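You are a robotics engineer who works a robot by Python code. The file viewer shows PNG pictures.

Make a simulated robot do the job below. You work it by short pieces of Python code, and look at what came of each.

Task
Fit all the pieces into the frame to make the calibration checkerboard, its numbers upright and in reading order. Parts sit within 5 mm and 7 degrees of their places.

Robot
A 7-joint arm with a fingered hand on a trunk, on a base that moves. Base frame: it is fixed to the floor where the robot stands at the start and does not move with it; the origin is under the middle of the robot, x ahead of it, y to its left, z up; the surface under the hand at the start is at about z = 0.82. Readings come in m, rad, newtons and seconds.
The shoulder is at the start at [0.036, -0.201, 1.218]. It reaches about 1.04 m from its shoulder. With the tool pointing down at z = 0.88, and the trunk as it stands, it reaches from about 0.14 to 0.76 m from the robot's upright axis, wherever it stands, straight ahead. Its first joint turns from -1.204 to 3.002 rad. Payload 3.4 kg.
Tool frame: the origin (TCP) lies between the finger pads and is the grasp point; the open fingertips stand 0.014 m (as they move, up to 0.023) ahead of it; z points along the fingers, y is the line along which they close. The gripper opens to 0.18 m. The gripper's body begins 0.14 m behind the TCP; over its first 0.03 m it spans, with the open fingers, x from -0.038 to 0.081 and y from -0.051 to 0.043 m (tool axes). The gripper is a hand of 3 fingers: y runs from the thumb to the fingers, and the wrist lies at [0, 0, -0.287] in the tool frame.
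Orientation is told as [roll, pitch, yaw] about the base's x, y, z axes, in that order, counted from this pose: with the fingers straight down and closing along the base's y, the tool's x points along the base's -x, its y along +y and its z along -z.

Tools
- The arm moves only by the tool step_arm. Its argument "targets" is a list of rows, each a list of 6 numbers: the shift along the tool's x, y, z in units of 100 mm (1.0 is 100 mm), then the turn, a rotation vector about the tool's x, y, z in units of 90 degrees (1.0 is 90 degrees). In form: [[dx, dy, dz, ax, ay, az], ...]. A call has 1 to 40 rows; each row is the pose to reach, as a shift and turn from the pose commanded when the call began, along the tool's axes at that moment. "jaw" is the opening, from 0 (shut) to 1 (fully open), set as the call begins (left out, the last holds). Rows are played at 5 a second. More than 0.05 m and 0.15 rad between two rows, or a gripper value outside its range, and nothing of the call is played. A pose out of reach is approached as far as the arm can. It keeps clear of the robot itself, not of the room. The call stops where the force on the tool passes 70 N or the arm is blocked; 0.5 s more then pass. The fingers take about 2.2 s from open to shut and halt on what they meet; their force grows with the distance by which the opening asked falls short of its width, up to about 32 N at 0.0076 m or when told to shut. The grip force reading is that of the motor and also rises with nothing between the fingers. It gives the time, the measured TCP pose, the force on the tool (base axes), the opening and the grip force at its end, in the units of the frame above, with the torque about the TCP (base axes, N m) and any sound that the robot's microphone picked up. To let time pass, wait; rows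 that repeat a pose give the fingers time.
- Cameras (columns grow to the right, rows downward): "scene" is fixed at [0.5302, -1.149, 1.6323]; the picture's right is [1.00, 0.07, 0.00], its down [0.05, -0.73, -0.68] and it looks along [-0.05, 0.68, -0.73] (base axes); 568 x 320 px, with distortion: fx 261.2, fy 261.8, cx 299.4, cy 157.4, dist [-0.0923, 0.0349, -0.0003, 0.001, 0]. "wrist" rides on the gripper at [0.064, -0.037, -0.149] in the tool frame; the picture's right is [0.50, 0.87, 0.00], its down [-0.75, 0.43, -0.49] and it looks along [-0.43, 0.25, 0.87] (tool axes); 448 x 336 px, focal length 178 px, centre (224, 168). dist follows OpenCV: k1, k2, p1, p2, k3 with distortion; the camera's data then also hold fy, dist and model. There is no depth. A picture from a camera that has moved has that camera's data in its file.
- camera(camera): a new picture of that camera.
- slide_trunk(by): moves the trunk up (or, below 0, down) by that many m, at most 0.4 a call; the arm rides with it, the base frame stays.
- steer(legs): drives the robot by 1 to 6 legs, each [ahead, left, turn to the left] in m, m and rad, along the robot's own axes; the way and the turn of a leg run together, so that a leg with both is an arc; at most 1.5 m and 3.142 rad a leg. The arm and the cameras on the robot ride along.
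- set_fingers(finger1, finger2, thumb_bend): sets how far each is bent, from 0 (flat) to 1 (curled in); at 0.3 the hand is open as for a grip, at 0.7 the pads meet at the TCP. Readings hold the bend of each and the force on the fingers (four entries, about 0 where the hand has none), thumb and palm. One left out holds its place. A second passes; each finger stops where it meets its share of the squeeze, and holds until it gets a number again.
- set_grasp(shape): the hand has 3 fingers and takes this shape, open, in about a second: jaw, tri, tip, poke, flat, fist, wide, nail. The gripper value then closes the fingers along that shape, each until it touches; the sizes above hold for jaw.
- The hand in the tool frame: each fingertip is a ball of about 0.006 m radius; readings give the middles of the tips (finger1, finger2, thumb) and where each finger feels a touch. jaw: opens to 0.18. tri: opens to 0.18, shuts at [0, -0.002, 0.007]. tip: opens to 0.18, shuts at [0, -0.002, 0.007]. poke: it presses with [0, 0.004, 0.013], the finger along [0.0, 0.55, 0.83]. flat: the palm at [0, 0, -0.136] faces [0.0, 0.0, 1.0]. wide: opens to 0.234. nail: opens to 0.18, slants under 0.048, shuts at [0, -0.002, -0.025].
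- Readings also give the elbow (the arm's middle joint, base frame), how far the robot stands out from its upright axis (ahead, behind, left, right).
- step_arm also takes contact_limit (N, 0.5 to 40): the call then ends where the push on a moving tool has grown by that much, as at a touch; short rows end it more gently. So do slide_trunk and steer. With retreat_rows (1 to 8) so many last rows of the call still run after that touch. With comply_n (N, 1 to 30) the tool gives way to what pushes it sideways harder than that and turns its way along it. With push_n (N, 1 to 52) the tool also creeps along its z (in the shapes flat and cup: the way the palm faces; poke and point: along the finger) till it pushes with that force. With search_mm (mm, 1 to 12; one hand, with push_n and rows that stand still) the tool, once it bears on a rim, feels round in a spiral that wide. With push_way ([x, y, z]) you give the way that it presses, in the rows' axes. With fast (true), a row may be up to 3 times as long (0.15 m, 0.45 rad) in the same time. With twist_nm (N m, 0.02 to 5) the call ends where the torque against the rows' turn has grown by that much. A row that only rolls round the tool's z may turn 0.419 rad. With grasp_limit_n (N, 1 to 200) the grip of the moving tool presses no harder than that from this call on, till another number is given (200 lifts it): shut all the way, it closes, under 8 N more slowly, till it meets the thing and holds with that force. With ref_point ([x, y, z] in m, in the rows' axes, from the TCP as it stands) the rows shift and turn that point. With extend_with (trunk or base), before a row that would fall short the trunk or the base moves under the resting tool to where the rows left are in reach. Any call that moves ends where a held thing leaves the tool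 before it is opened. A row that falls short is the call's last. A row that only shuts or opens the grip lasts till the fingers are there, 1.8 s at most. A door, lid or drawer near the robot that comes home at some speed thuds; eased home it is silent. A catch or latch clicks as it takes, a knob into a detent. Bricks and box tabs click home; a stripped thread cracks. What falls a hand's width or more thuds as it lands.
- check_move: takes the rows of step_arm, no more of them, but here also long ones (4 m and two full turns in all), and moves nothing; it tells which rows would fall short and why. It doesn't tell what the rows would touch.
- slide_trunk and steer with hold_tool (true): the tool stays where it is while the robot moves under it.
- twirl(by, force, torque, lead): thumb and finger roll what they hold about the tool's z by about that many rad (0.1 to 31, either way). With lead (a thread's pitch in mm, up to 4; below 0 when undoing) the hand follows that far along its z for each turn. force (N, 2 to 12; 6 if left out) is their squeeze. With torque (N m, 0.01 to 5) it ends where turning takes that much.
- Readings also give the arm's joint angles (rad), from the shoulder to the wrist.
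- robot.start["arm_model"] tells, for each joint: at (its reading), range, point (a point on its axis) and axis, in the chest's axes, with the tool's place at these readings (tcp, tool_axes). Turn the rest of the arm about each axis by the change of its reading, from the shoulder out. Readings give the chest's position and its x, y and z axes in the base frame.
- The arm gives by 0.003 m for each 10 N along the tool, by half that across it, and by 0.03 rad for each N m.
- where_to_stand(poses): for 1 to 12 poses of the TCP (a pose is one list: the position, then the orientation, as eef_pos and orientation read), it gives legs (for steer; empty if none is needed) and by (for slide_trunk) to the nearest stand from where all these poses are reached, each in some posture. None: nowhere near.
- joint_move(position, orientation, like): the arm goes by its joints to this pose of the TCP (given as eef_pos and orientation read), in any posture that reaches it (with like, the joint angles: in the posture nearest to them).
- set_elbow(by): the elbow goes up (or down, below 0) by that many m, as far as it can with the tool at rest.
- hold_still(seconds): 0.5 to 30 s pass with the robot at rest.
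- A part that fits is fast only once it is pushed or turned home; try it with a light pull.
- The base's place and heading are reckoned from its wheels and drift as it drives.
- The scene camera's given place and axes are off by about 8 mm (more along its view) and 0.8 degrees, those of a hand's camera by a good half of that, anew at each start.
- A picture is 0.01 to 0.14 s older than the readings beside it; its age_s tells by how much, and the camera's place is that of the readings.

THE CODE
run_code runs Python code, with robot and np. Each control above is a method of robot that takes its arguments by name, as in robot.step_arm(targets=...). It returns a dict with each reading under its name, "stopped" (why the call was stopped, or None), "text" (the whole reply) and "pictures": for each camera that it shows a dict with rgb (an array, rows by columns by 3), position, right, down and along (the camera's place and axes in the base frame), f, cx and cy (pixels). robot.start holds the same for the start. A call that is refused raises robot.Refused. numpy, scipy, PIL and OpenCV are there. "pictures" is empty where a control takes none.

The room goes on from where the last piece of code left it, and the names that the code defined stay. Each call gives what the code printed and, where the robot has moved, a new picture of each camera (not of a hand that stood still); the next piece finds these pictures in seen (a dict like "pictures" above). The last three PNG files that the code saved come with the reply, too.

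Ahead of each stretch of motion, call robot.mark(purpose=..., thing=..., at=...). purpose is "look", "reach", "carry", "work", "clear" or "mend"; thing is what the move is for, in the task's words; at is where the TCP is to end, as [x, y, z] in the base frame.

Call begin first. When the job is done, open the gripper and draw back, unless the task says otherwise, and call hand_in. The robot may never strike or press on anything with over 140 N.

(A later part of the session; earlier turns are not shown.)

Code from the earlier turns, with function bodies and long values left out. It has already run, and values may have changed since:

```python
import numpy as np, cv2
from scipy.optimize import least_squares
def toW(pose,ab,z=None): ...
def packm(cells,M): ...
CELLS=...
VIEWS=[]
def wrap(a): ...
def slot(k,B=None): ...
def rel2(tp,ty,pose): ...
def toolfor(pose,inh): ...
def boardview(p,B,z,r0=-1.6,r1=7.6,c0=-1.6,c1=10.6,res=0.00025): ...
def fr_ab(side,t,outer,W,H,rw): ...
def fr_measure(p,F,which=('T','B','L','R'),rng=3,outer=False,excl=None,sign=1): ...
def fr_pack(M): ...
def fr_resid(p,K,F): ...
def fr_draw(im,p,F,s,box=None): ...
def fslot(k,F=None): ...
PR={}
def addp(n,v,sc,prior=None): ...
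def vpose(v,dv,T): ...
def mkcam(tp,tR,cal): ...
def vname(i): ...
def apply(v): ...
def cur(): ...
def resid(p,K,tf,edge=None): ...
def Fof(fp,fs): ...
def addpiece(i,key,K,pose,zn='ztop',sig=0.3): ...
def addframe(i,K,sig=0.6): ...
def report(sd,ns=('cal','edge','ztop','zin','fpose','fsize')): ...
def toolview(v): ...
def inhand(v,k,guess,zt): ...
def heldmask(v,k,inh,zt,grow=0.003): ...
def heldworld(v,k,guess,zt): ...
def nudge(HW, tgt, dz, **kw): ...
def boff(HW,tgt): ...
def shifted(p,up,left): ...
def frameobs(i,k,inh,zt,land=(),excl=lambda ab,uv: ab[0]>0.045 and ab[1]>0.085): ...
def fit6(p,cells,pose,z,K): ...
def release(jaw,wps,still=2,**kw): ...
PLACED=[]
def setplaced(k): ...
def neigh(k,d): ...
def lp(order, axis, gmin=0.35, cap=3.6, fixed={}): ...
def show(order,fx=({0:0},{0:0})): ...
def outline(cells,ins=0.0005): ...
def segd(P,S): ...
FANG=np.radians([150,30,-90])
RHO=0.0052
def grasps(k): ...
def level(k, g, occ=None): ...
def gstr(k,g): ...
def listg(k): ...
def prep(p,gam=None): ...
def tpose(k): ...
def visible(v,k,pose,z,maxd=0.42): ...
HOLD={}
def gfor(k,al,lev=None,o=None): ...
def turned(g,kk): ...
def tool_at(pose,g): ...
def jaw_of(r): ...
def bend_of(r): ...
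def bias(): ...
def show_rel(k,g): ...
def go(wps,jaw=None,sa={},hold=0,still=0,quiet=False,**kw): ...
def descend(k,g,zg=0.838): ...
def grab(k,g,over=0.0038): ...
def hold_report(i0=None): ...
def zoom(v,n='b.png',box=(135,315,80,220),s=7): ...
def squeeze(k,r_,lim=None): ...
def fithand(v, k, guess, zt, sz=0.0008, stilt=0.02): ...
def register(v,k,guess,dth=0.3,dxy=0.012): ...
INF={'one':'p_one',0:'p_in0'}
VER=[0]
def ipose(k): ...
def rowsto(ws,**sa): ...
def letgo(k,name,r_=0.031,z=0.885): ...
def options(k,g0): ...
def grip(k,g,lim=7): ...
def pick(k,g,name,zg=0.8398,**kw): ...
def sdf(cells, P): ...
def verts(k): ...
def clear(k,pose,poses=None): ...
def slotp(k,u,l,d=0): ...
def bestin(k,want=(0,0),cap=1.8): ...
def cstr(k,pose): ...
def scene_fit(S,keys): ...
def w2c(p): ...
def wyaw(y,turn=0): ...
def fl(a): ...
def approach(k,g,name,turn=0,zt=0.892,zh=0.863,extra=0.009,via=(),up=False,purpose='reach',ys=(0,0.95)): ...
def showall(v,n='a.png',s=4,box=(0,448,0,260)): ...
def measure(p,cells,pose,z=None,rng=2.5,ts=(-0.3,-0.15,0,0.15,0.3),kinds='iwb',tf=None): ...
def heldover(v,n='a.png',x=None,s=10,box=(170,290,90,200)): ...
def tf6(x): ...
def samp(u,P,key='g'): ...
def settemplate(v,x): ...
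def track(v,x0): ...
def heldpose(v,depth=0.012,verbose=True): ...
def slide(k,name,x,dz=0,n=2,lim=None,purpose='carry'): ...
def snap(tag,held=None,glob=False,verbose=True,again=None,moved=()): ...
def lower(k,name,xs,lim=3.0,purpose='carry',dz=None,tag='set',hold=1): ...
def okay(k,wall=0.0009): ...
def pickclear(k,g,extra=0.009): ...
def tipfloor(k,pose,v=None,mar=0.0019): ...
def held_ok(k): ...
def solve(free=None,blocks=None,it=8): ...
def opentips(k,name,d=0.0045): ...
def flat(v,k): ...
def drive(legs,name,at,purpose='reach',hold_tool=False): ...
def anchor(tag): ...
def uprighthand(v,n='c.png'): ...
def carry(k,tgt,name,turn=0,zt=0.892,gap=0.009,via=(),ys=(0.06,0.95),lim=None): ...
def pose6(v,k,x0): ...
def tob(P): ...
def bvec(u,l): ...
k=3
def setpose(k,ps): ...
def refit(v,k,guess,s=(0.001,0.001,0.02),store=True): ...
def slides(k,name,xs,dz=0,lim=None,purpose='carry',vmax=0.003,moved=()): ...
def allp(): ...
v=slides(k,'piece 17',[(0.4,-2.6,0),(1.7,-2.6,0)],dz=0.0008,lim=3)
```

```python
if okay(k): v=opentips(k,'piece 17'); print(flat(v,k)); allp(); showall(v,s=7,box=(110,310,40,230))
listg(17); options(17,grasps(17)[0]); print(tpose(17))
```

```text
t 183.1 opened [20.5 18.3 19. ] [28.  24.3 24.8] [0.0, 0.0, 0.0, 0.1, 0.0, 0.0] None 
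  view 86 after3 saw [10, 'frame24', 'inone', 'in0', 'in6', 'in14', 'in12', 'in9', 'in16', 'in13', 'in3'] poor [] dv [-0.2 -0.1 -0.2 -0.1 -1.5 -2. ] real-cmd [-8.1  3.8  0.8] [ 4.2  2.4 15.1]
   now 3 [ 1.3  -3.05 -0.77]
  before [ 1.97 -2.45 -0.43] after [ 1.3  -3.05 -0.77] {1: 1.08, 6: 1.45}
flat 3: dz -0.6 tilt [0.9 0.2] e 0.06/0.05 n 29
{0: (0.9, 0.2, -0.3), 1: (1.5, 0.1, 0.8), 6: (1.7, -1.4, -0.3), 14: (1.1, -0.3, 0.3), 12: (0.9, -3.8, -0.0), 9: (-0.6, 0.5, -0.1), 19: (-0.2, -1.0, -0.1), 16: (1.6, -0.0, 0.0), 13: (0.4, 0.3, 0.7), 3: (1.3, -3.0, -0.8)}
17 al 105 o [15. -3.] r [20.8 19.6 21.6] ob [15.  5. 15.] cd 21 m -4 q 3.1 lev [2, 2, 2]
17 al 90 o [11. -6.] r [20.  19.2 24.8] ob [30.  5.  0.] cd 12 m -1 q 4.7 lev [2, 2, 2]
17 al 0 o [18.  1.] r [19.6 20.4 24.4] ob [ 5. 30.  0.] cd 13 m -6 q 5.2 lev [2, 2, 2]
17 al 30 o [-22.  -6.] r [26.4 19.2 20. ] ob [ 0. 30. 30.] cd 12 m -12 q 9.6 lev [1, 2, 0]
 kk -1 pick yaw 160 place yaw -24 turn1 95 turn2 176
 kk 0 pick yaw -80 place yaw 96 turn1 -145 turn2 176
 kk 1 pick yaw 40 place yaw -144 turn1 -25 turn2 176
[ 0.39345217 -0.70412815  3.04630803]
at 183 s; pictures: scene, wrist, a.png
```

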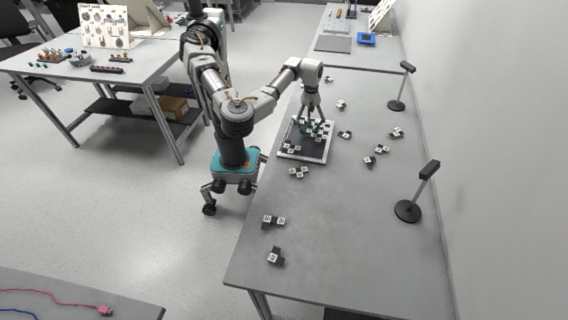

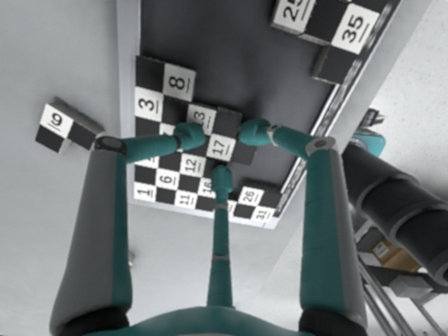

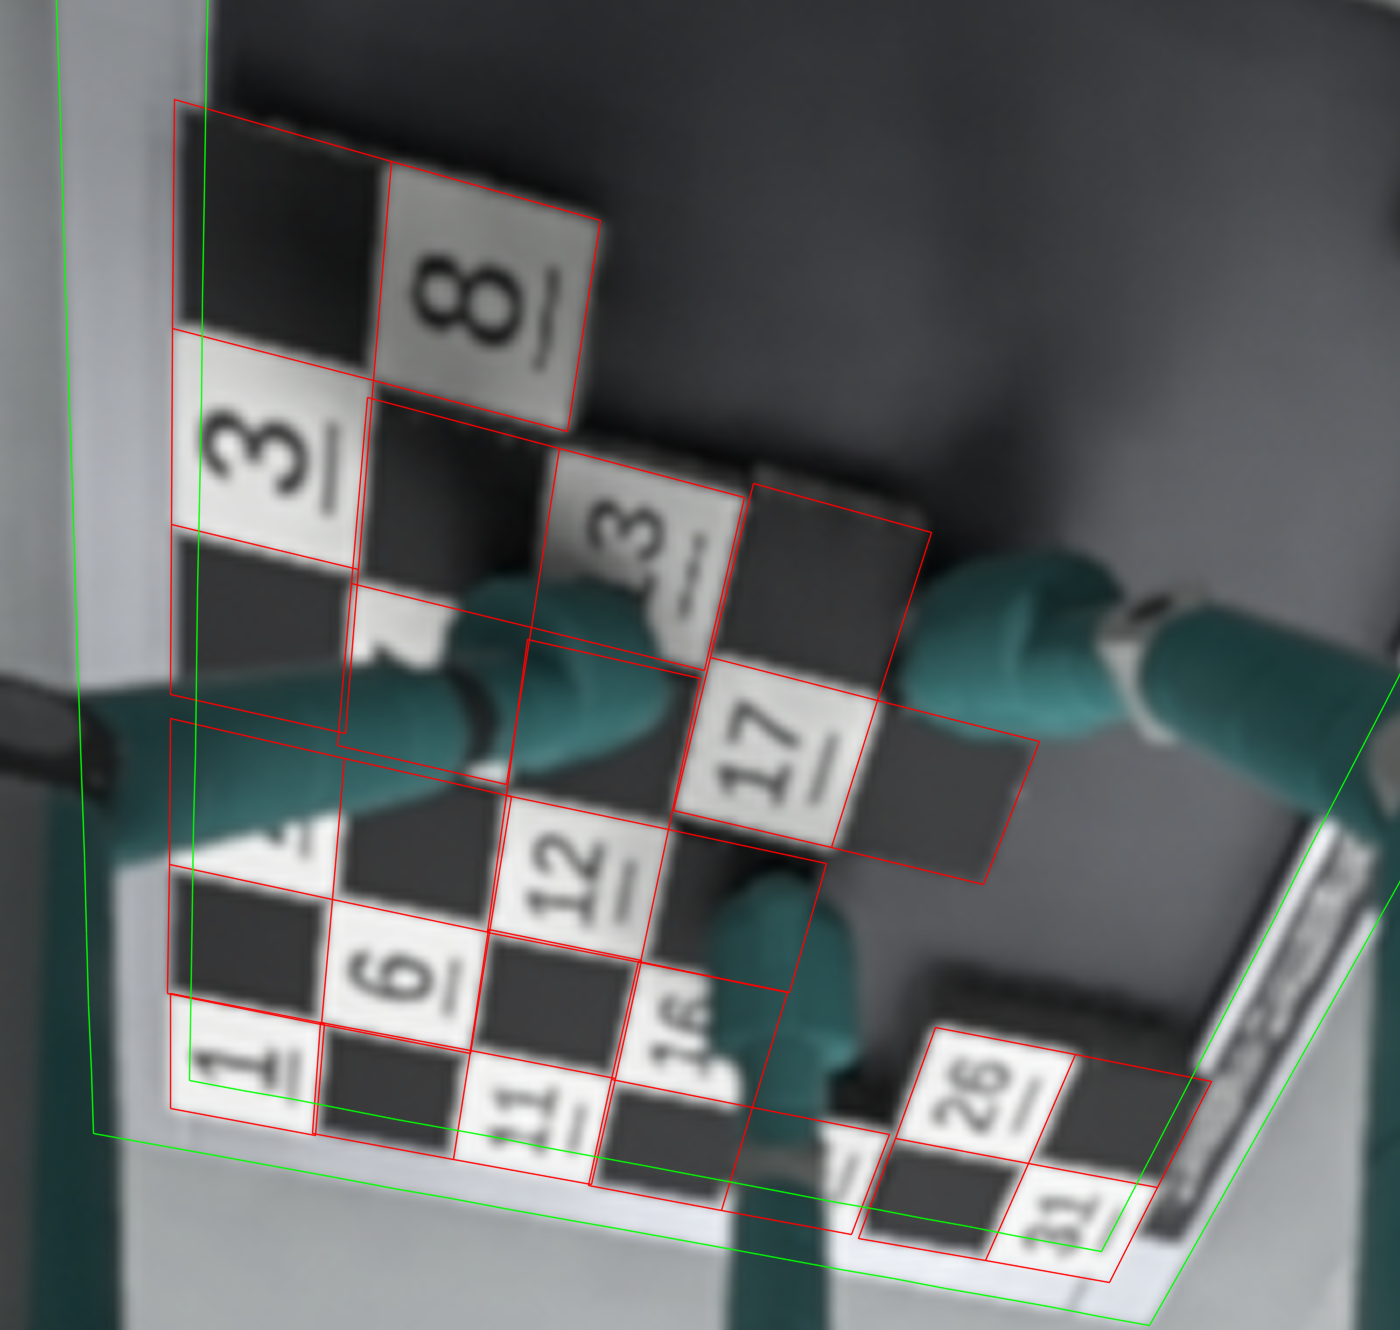

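```python
k=17; g=turned(grasps(k)[0],1); print(pickclear(k,g)); bestin(k,(1,-1))
v=pick(k,g,'piece 22/32',up=True)
if held_ok(k): uprighthand(v)
```

```text
{}
  best way in [ 0.95 -1.   -0.  ] {'B': 2.24, 1: 1.33, 16: 1.65, 13: 1.31, 3: 2.66}
t 186.8 rows 15 stop None pos [0.3798, -0.7037, 0.861] ori [0.005, -0.003, 0.682] F [0.6, 0.6, -0.7] ff [0.1, 0.0, 0.0, 0.1, 0.1, 0.0] q [1.187, 1.735, -1.386, 1.768, 1.59, -1.319, -2.22] 
  view 87 hover17 saw [17] poor [(18, 0.1, np.float64(0.1))] dv [-0.9 -0.2  0.1 -0.  -0.2  0.6] real-cmd [-0.5  1.9 -1.1] [ 5.9  0.3 20.9]
  tool off grasp pose mm [ 2.  -0.5] deg 0.3 z 0.8611
t 187.8 rows 3 stop None pos [0.3768, -0.7038, 0.8385] ori [0.004, -0.001, 0.674] F [-0.8, 0.5, -0.5] ff [0.1, 0.1, 0.1, 0.1, 0.0, 0.0] q [1.159, 1.724, -1.415, 1.758, 1.581, -1.262, -2.211] 
  view 88 down17 saw [17] poor [(18, 0.11, np.float64(0.11))] dv [ 0.2 -0.3  0.7  0.2 -0.5  0.4] real-cmd [-0.6  1.3 -1.7] [ 6.1  0.8 18.9]
  tool off grasp pose mm [-0.1 -0.5] deg -0.1 z 0.8391
t 188.9 grip 7.1 [5.8, 5.6, 0.0, 0.1, 6.0, 0.0] open 0.0303 tips [[0.0169, 0.0105, 0.0073], [-0.0162, 0.0101, 0.0063], [0.0006, -0.0198, 0.0051]] touch [[0.0141, 0.0072, 0.0078], [-0.0144, 0.0067, 0.0073], [-0.0002, -0.0169, 0.0059]] r [19.9 19.1 19.8] F [0.3, 0.7, 0.0]
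  view 89 grip17 saw [] poor [] dv [0. 0. 0. 0. 0. 0.] real-cmd [-0.7  1.6 -2.6] [ 5.8  1.1 18.3]
  in hand [  9.   -14.53] 136.08 e 0.119 | 6dof [  8.43 -14.65  -3.18] [135.97  -0.48   1.04] 0.067 zt -4.1 n 37 moved [ 0.1 -2.2  1. ]
  held [  8.69 -14.51  -3.76] [135.78, -0.79, 0.63] [0.73 0.86] e 0.07 | off slot (up,left,deg) [  14.84 -518.23 -175.68] bottom over tops [-25.1 -23.9] tips [-20.6 -19.6 -18.4]
at 189 s; pictures: scene, wrist, c.png
```

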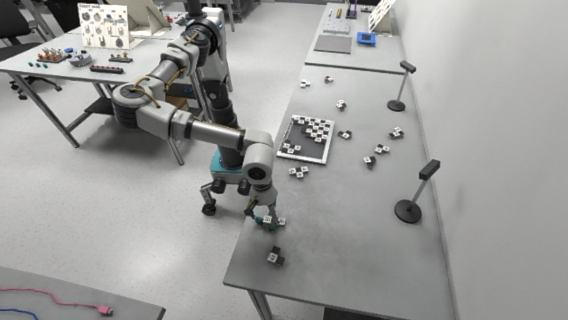

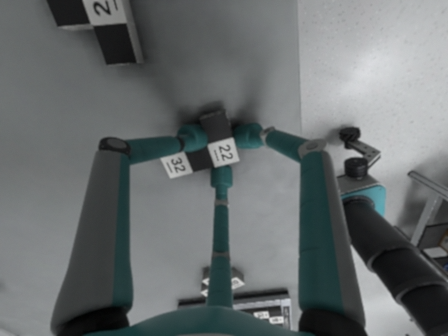

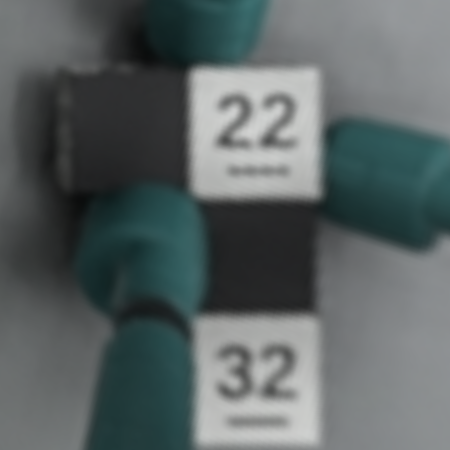

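```python
t=toolfor(slotp(k,1,-1),HOLD['inh']); print(np.degrees(wyaw(t[2],-1)))
v=carry(k,slotp(k,1.0,-1.0,0),'piece 22/32',turn=-1,gap=0.008); showall(v,s=7,box=(110,330,40,230)); allp()
```

```text
-184.32298570240465
t 195.4 rows 30 stop None pos [0.4799, -0.204, 0.8735] ori [-0.004, 0.001, -2.535] F [-1.0, -0.2, -0.7] ff [5.6, 5.1, 0.0, 0.0, 7.6, 0.0] q [1.253, 0.944, -1.335, 2.306, 1.365, -1.663, 2.29] 
  view 90 carry17 saw [10, 15, 'frame28', 'inone', 'in0', 'in14', 'in19', 'in16', 'in13', 'in3'] poor [] dv [-0.   0.2 -0.6 -1.   0.6 -2.5] real-cmd [-9.5  3.2  0.2] [ 2.6  0.4 22.7]
  held [  9.06 -14.99  -4.41] [134.74, -0.9, -0.53]  e 0.12 | off slot (up,left,deg) [-2.75 -1.1  -0.78] bottom over tops [8.3 9.8] tips [14.1 13.5 15.4]
  gaps {'B': -1.71, 1: 4.94, 16: 2.13, 13: -2.31, 3: 2.42} [[0.0168, 0.0086, 0.0065], [-0.0166, 0.0092, 0.0071], [-0.0004, -0.0209, 0.0052]]
{0: (0.9, 0.2, -0.3), 1: (1.5, 0.1, 0.8), 6: (1.7, -1.4, -0.3), 14: (1.1, -0.3, 0.2), 12: (0.9, -3.8, -0.0), 9: (-0.6, 0.5, -0.1), 19: (-0.2, -1.0, -0.1), 16: (1.6, -0.0, 0.1), 13: (0.3, 0.3, 0.8), 3: (1.3, -3.1, -0.8)}
at 195 s; pictures: scene, wrist, a.png
```

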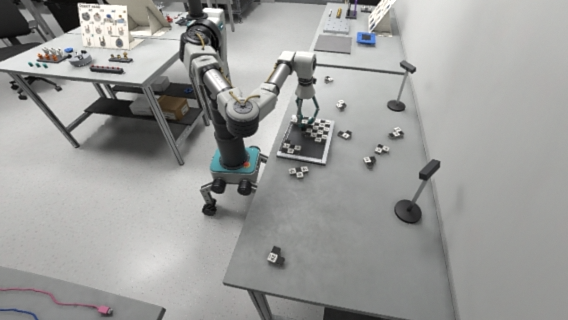

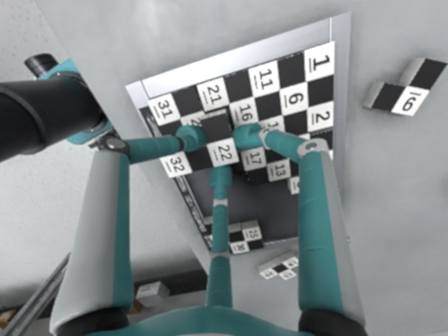

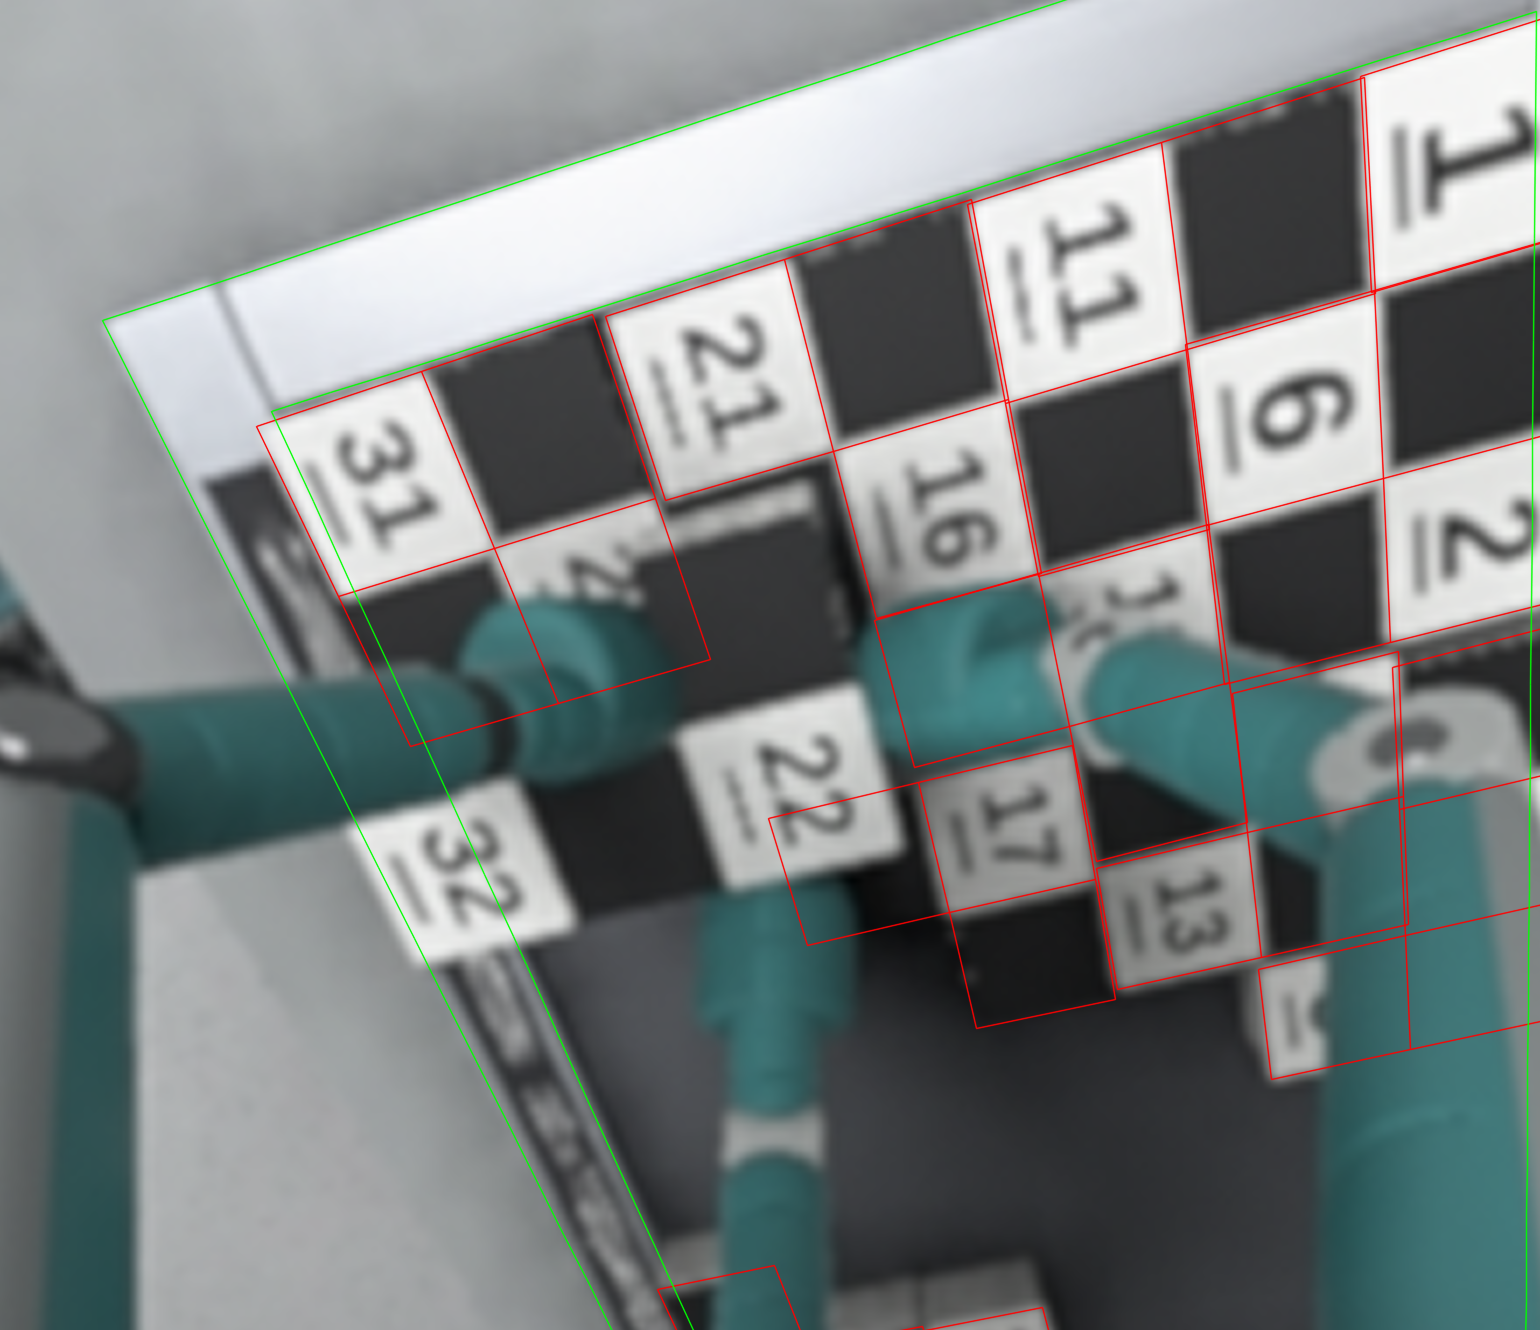

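```python
v=slide(k,'piece 22/32',(1.0,-1.2,0),dz=-0.0055,n=3); heldover(v,s=9,box=(150,280,90,200))
x_,tr,e=fithand(v,k,HOLD['inh'],HOLD['zt']); print(np.round(x_[[0,1,3]]*1000,2),np.round(np.degrees(x_[[2,4,5]]),2),tr,e)
```

```text
t 196.4 rows 4 stop None pos [0.4841, -0.2046, 0.8686] ori [-0.005, 0.003, -2.526] F [0.4, 0.3, -0.2] ff [5.6, 5.1, 0.0, 0.0, 7.6, 0.0] q [1.248, 0.939, -1.339, 2.292, 1.354, -1.656, 2.271] 
  view 91 slide17 saw [10, 15, 'frame30', 'inone', 'in0', 'in14', 'in19', 'in16', 'in13', 'in3'] poor [] dv [-0.1  0.3 -0.4 -1.  -0.2 -2.8] real-cmd [-9.6  3.6  1.3] [ 4.   0.6 18.3]
  held [  9.07 -14.99  -4.42] [134.73, -0.9, -0.53]  e 0.12 | off slot (up,left,deg) [ 0.84 -0.78 -0.26] bottom over tops [4.  5.4] tips [ 9.7  9.1 11. ]
  gaps {'B': 2.04, 1: 1.41, 16: 1.62, 13: 1.17, 3: 2.88}
[  8.84 -15.13  -3.79] [135.08  -0.36   0.28] [0.35 0.4 ] 0.06820591014121127
at 196 s; pictures: scene, wrist, a.png
```

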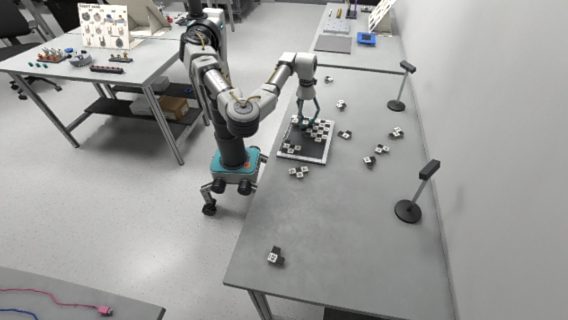

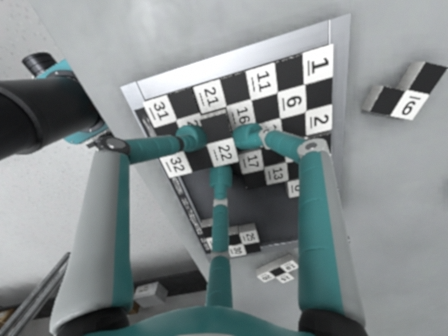

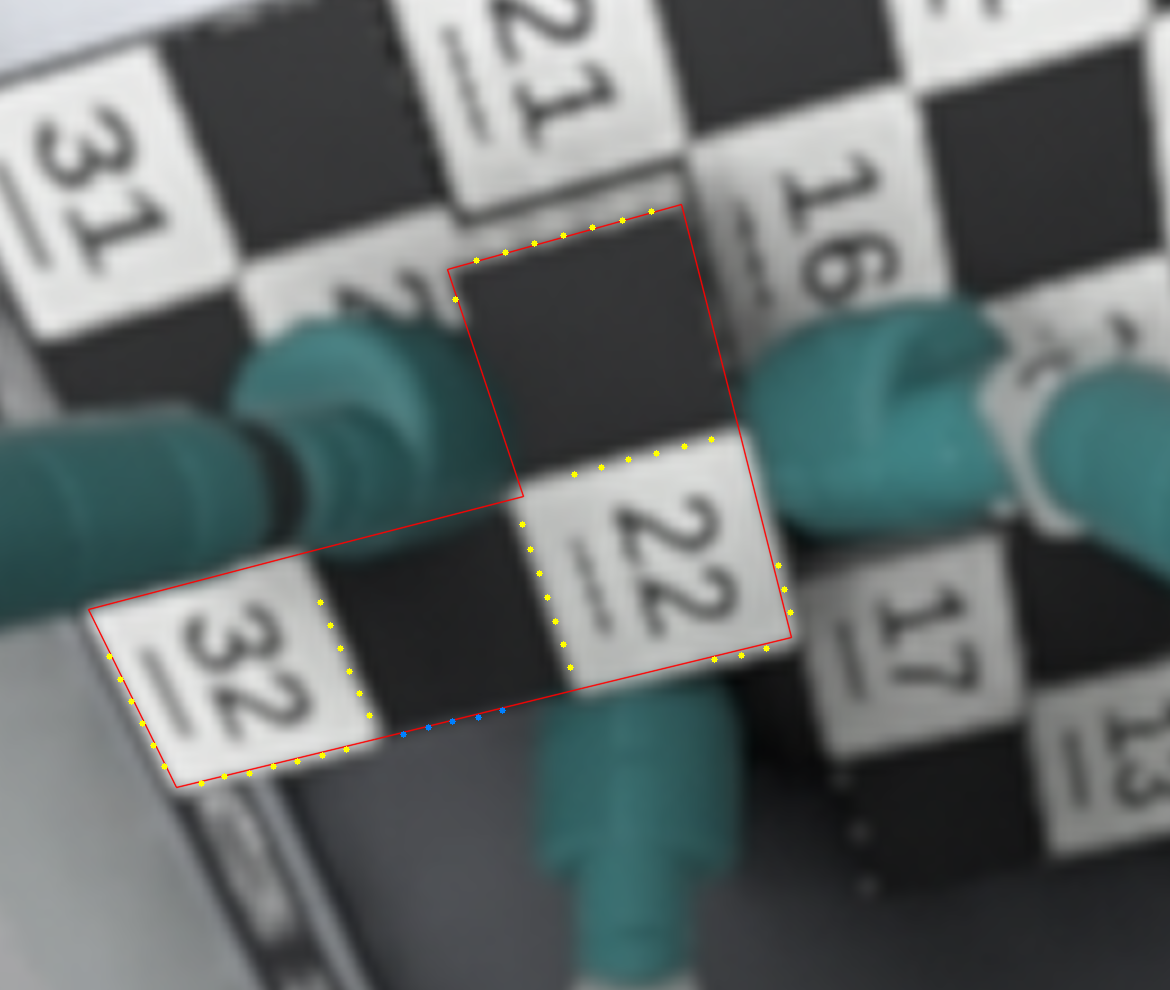

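```python
v=lower(k,'piece 22/32',[(1.05,-0.8,-0.1)],dz=0.0074,lim=2.5); zoom(v)
```

```text
t 197.4 rows 2 stop None pos [0.4846, -0.2035, 0.8595] ori [-0.005, 0.003, -2.526] F [-0.1, -0.1, -0.1] ff [5.6, 5.1, 0.1, 0.0, 7.6, 0.0] q [1.234, 0.937, -1.347, 2.285, 1.337, -1.646, 2.265] 
  view 92 set17 saw [10, 15, 'frame30', 'inone', 'in0', 'in14', 'in19', 'in16', 'in13', 'in3'] poor [] dv [-0.2 -0.1  0.2 -1.7 -0.8 -1.7] real-cmd [-9.1  3.6  0.9] [ 3.9  0.8 15.8]
  held [  9.05 -15.01  -4.39] [134.72, -0.88, -0.49]  e 0.11 | off slot (up,left,deg) [ 1.56 -0.63 -0.25] bottom over tops [-3.9 -2.4] tips [1.8 1.2 3.1]
  gaps {'B': 2.77, 1: 0.69, 16: 0.91, 13: 1.32, 3: 3.09}
at 197 s; pictures: scene, wrist, b.png
```

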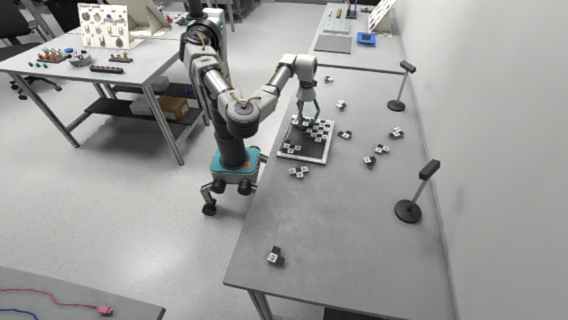

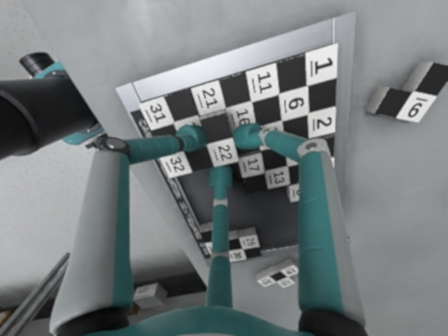

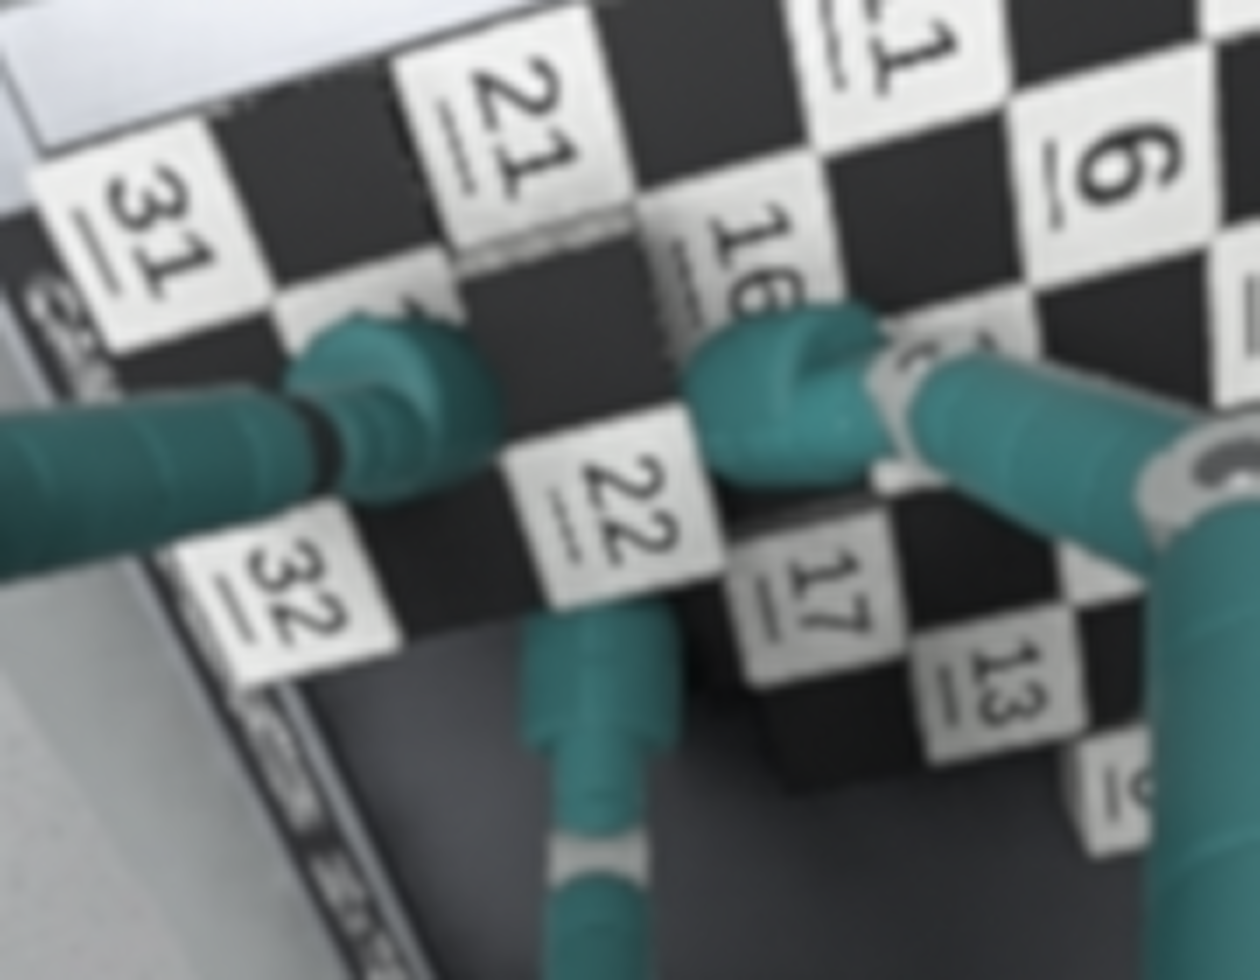

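```python
if okay(k,wall=0.0015): v=opentips(k,'piece 22/32'); print(flat(v,k)); allp(); showall(v,s=7,box=(110,330,40,230))
listg(5); options(5,grasps(5)[0]); print(tpose(5))
```

```text
t 198.3 opened [18.9 19.  20.9] [24.5 24.6 26.8] [0.1, 0.0, 0.1, 0.0, 0.0, 0.0] None 
  view 93 after17 saw [10, 15, 'frame30', 'inone', 'in0', 'in6', 'in14', 'in19', 'in16', 'in13', 'in3', 'in17'] poor [] dv [-0.2 -0.1  0.2 -1.5 -1.  -1.3] real-cmd [-9.5  3.4  0.6] [ 4.2  0.4 16.1]
   now 17 [1.87 0.58 0.72]
  before [ 1.56 -0.63 -0.25] after [1.87 0.58 0.72] {'B': 3.09, 1: 0.47, 16: 0.05, 13: 0.87, 3: 4.44}
flat 17: dz -0.1 tilt [0.4 0.4] e 0.07/0.06 n 35
{0: (0.9, 0.2, -0.2), 1: (1.5, 0.1, 0.8), 6: (1.7, -1.5, -0.2), 14: (1.1, -0.3, 0.2), 12: (0.9, -3.8, -0.0), 9: (-0.6, 0.5, -0.1), 19: (-0.3, -1.0, -0.1), 16: (1.6, 0.0, 0.0), 13: (0.3, 0.3, 0.9), 3: (1.3, -3.1, -0.7), 17: (1.9, 0.6, 0.7)}
5 al 30 o [  7. -12.] r [24.  20.  20.4] ob [ 0.  5. 30.] cd 13 m -3 q 4.7 lev [0, 2, 0]
5 al 90 o [-7. 12.] r [20.  20.4 24. ] ob [ 5. 30.  0.] cd 12 m -3 q 4.7 lev [0, 2, 2]
5 al 15 o [ -2. -15.] r [15.6 27.6 15.2] ob [15.  5. 15.] cd 14 m -3 q 5.3 lev [0, 2, 0]
5 al 75 o [ 2. 15.] r [27.6 15.2 15.6] ob [ 5. 15. 15.] cd 14 m -3 q 5.3 lev [0, 2, 2]
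5 al 45 o [-13.  18.] r [30.  12.  32.8] ob [15. 15.  5.] cd 10 m 2 q 9.6 lev [1, 2, 2]
5 al 105 o [ 13. -18.] r [12.  32.8 30. ] ob [15.  5. 15.] cd 10 m 2 q 9.6 lev [0, 0, 2]
 kk -1 pick yaw 25 place yaw -99 turn1 170 turn2 -124
 kk 0 pick yaw 145 place yaw 21 turn1 -70 turn2 -124
 kk 1 pick yaw -95 place yaw 141 turn1 50 turn2 -124
[ 0.65988306 -0.00418311  2.01220912]
at 198 s; pictures: scene, wrist, a.png
```

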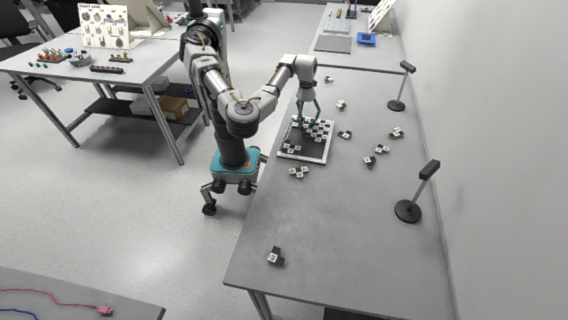

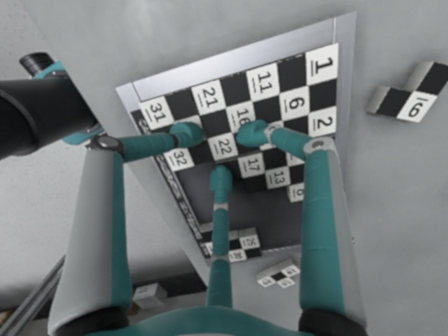

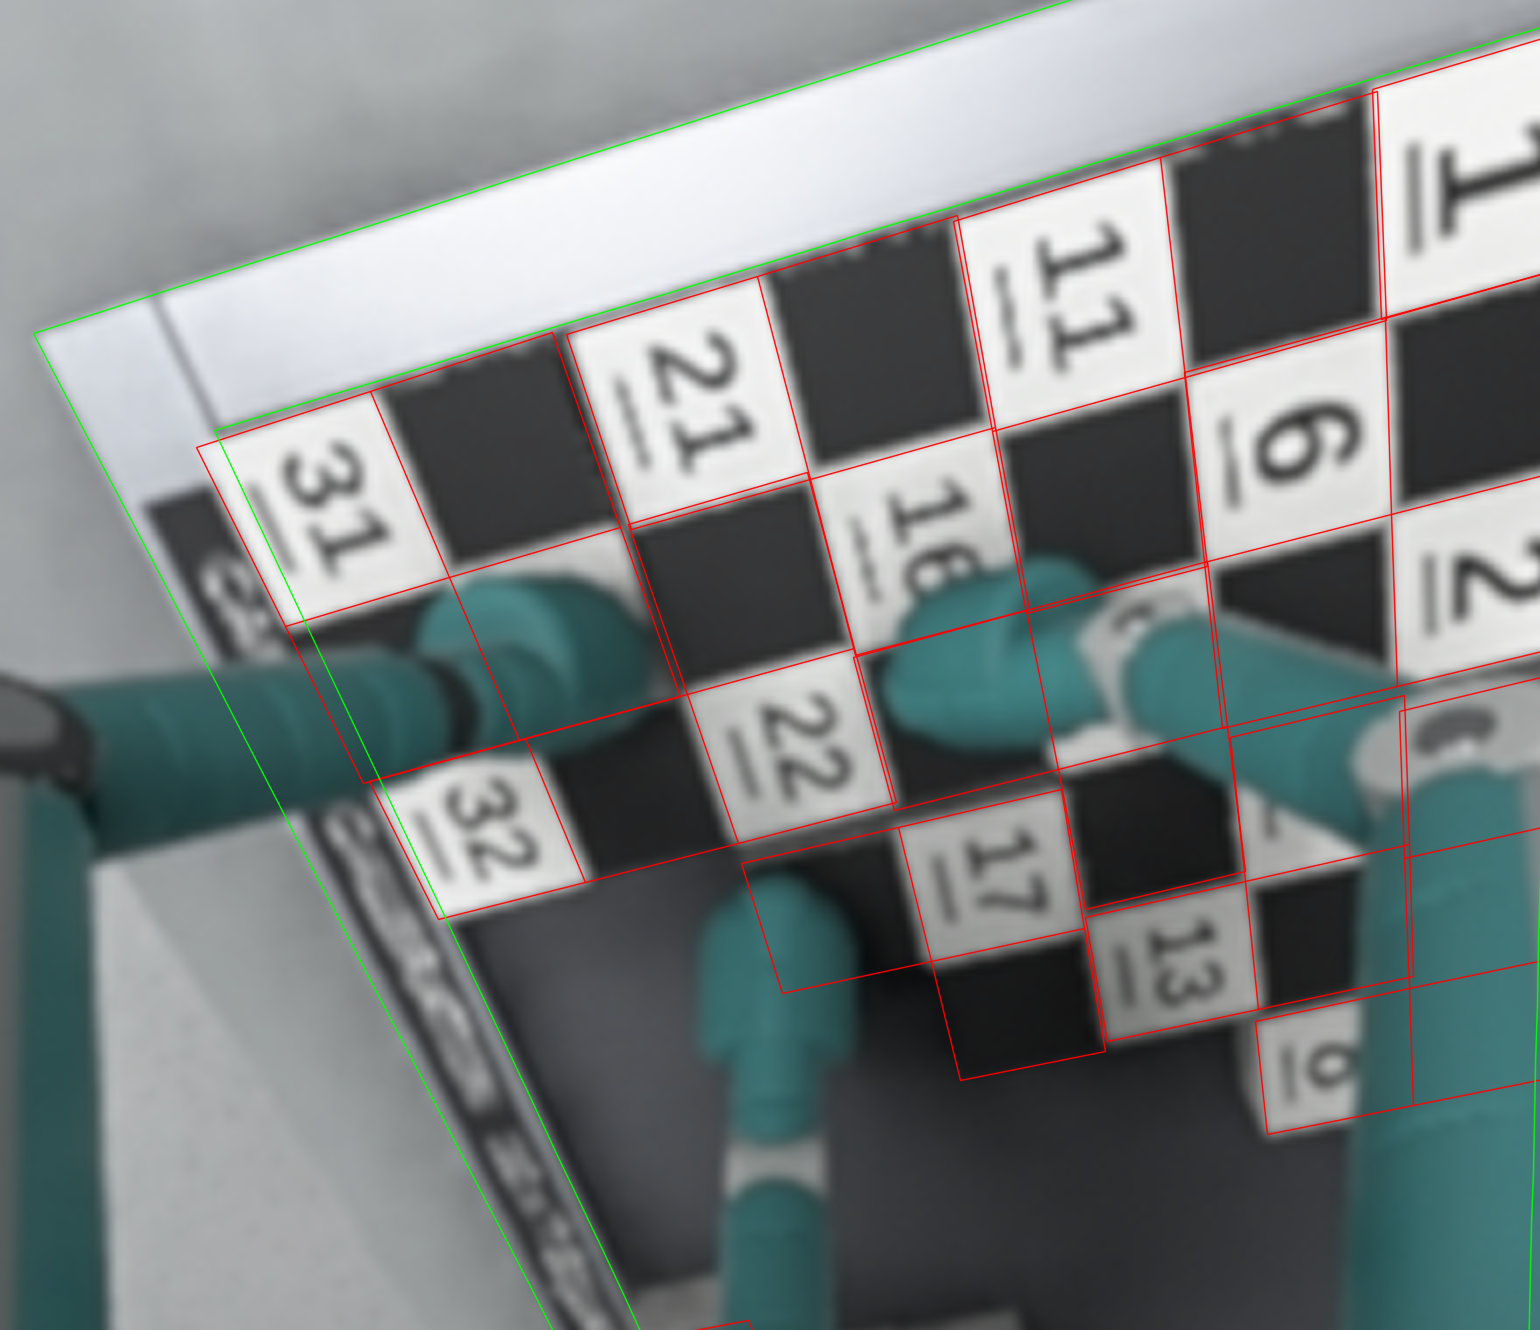

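```python
def drawg(k,gs,n='a.png'):
    ims=[]
    for g in gs:
        im=np.full((400,400,3),230,np.uint8); f=lambda p:(int(200-p[1]*4000),int(200-p[0]*4000))
        for a,b,*_ in outline(CELLS[k]): cv2.line(im,f(a),f(b),(0,0,0),2)
        for b in g['balls']: cv2.circle(im,f(b),int(RHO*4000),(0,128,128),2); cv2.line(im,f(b),f(g['o']),(0,128,128),1)
        cv2.circle(im,f([0,0]),4,(255,0,0),-1); cv2.putText(im,gstr(k,g)[:48],(3,15),0,0.42,(0,0,0),1); ims.append(im)
    from PIL import Image; Image.fromarray(np.hstack(ims)).save(n)
k=5
for g in [g for g in grasps(k) if np.ptp(g['r'])<0.003][:12]: print(gstr(k,g))
drawg(k,[grasps(k)[0],gfor(k,15)]+[g for g in grasps(k) if np.ptp(g['r'])<0.003][:2])
print(FANG)
```

```text
[ 2.61799388  0.52359878 -1.57079633]
at 198 s; pictures: a.png
```

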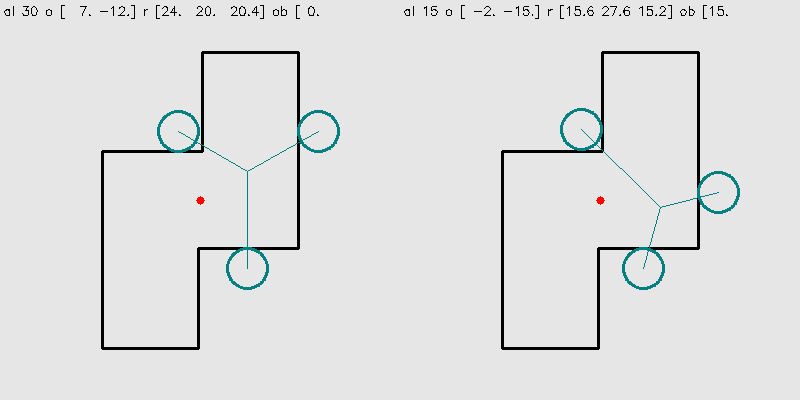

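```python
g0=gfor(k,90); options(k,g0)
g=[turned(g0,kk) for kk in (-1,0,1) if abs(np.degrees(wrap(tpose(k)[2]+turned(g0,kk)['psi']))+35)<3][0]; print(gstr(k,g),g['rr'],pickclear(k,g))
v=pick(k,g,'piece 23/27',up=True,extra=0.007)
if held_ok(k): uprighthand(v)
```

```text
kk -1 pick yaw 85 place yaw -39 turn1 -130 turn2 -124
 kk 0 pick yaw -155 place yaw 81 turn1 -10 turn2 -124
 kk 1 pick yaw -35 place yaw -159 turn1 110 turn2 -124
al 90 o [-7. 12.] r [20.  20.4 24. ] ob [ 5. 30.  0.] cd 12 m -3 q 4.7 lev [0, 2, 2] [0.024  0.02   0.0204] {}
t 202.5 rows 19 stop None pos [0.6575, -0.022, 0.8635] ori [0.001, 0.005, -0.612] F [-0.8, 0.2, -0.5] ff [0.1, 0.0, 0.1, 0.1, 0.0, 0.0] q [1.422, 0.304, -1.475, 1.497, 1.379, -1.59, 0.222] 
  view 94 hover5 saw [5, 10, 'in14'] poor [('inone', 0.41)] dv [ 0.6 -0.   0.2  1.  -1.4 -1.3] real-cmd [-11.2   5.8   0.4] [ 4.3  0.8 21.1]
  tool off grasp pose mm [0.4 0.3] deg 0.3 z 0.8628
t 203.7 rows 4 stop None pos [0.6582, -0.0223, 0.8403] ori [0.003, 0.007, -0.624] F [-0.5, -0.3, 0.6] ff [0.0, 0.1, 0.0, 0.1, 0.0, 0.1] q [1.391, 0.302, -1.487, 1.485, 1.353, -1.564, 0.225] 
  view 95 down5 saw [5, 10] poor [('inone', 0.49)] dv [-0.1 -0.4 -0.   0.1 -1.   0.2] real-cmd [-11.6   5.9   1.1] [ 5.5  2.3 16.2]
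  tool off grasp pose mm [-0.4  0. ] deg -0.3 z 0.8405
t 204.7 grip 7.2 [4.9, 5.4, 0.0, 0.0, 3.4, 0.0] open 0.0312 tips [[0.0185, 0.0085, 0.007], [-0.018, 0.0099, 0.0063], [0.0004, -0.0188, 0.0057]] touch [[0.0133, 0.0066, 0.0071], [-0.0156, 0.0077, 0.007], [-0.002, -0.0149, 0.0063]] r [20.4 20.5 18.8] F [0.0, 0.1, -0.2]
  view 96 grip5 saw [10] poor [('inone', 0.58)] dv [-0.1  0.3  0.1 -1.1 -0.5 -0.1] real-cmd [-11.7   6.4   0.8] [ 4.3  2.9 15.9]
  in hand [ 1.01 12.15] 157.58 e 0.089 | 6dof [ 0.8  12.05 -5.01] [156.91  -1.27  -0.78] 0.056 zt -5.5 n 38 moved [ 0.8 -1.9  7.3]
  held [ 1.   12.15 -5.45] [157.3, -0.76, -0.24] [-0.93  0.07] e 0.06 | off slot (up,left,deg) [171.06 258.35 131.46] bottom over tops [-24.3 -23.6] tips [-18.3 -17.6 -17. ]
at 205 s; pictures: scene, wrist, c.png
```

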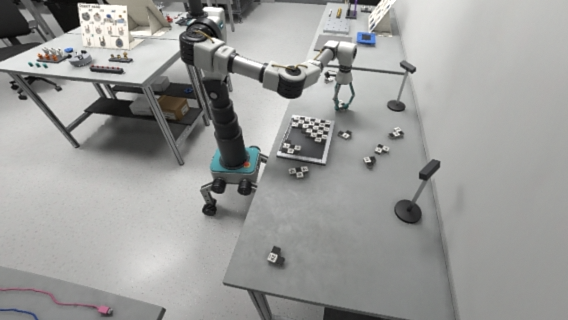

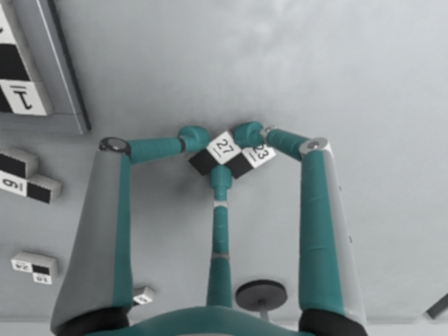

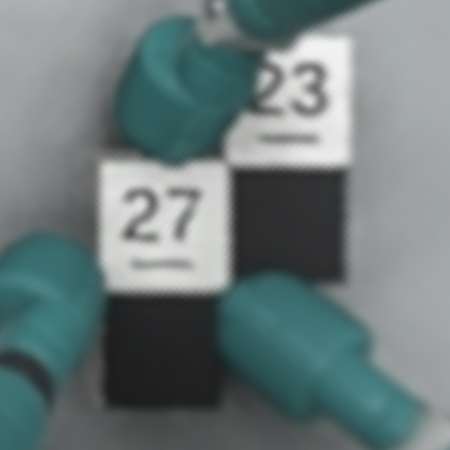

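```python
print(cstr(k,slotp(k,-1.5,-5.5,0)))
v=carry(k,slotp(k,-1.5,-5.8,0),'piece 23/27',gap=0.008); showall(v,s=7,box=(110,330,40,230)); allp()
```

```text
{'B': -0.21, 3: 3.43, 17: 6.54}
t 209.6 rows 22 stop None pos [0.4492, -0.2328, 0.8751] ori [-0.009, -0.002, -2.913] F [0.6, 0.2, 0.2] ff [5.3, 7.1, 0.0, 0.0, 3.3, 0.0] q [1.204, 1.054, -1.307, 2.395, 1.361, -1.646, 2.644] 
  view 97 carry5 saw ['frame23', 'in0', 'in1', 'in6', 'in14', 'in12', 'in9', 'in19', 'in16', 'in13', 'in3', 'in17'] poor [] dv [ 0.5  0.2 -0.6 -0.6  1.1 -0.9] real-cmd [-8.5  2.5  0.6] [ 7.6  6.  20. ]
  held [ 1.14 12.47 -5.48] [157.62, -1.88, -0.26]  e 0.09 | off slot (up,left,deg) [-1.08 -7.41  0.57] bottom over tops [ 8.  10.9] tips [15.2 16.6 16.5]
  gaps {'B': -0.04, 3: 2.82, 17: 8.73} [[0.0185, 0.0085, 0.007], [-0.018, 0.0103, 0.0056], [0.0004, -0.0188, 0.0057]]
{0: (0.9, 0.2, -0.2), 1: (1.6, 0.2, 0.2), 6: (1.7, -1.5, -0.1), 14: (1.1, -0.3, 0.2), 12: (0.9, -3.8, 0.0), 9: (-0.6, 0.5, -0.1), 19: (-0.3, -1.0, -0.1), 16: (1.6, 0.1, 0.0), 13: (0.3, 0.3, 0.8), 3: (1.3, -3.1, -0.7), 17: (1.9, 0.6, 0.8)}
at 210 s; pictures: scene, wrist, a.png
```

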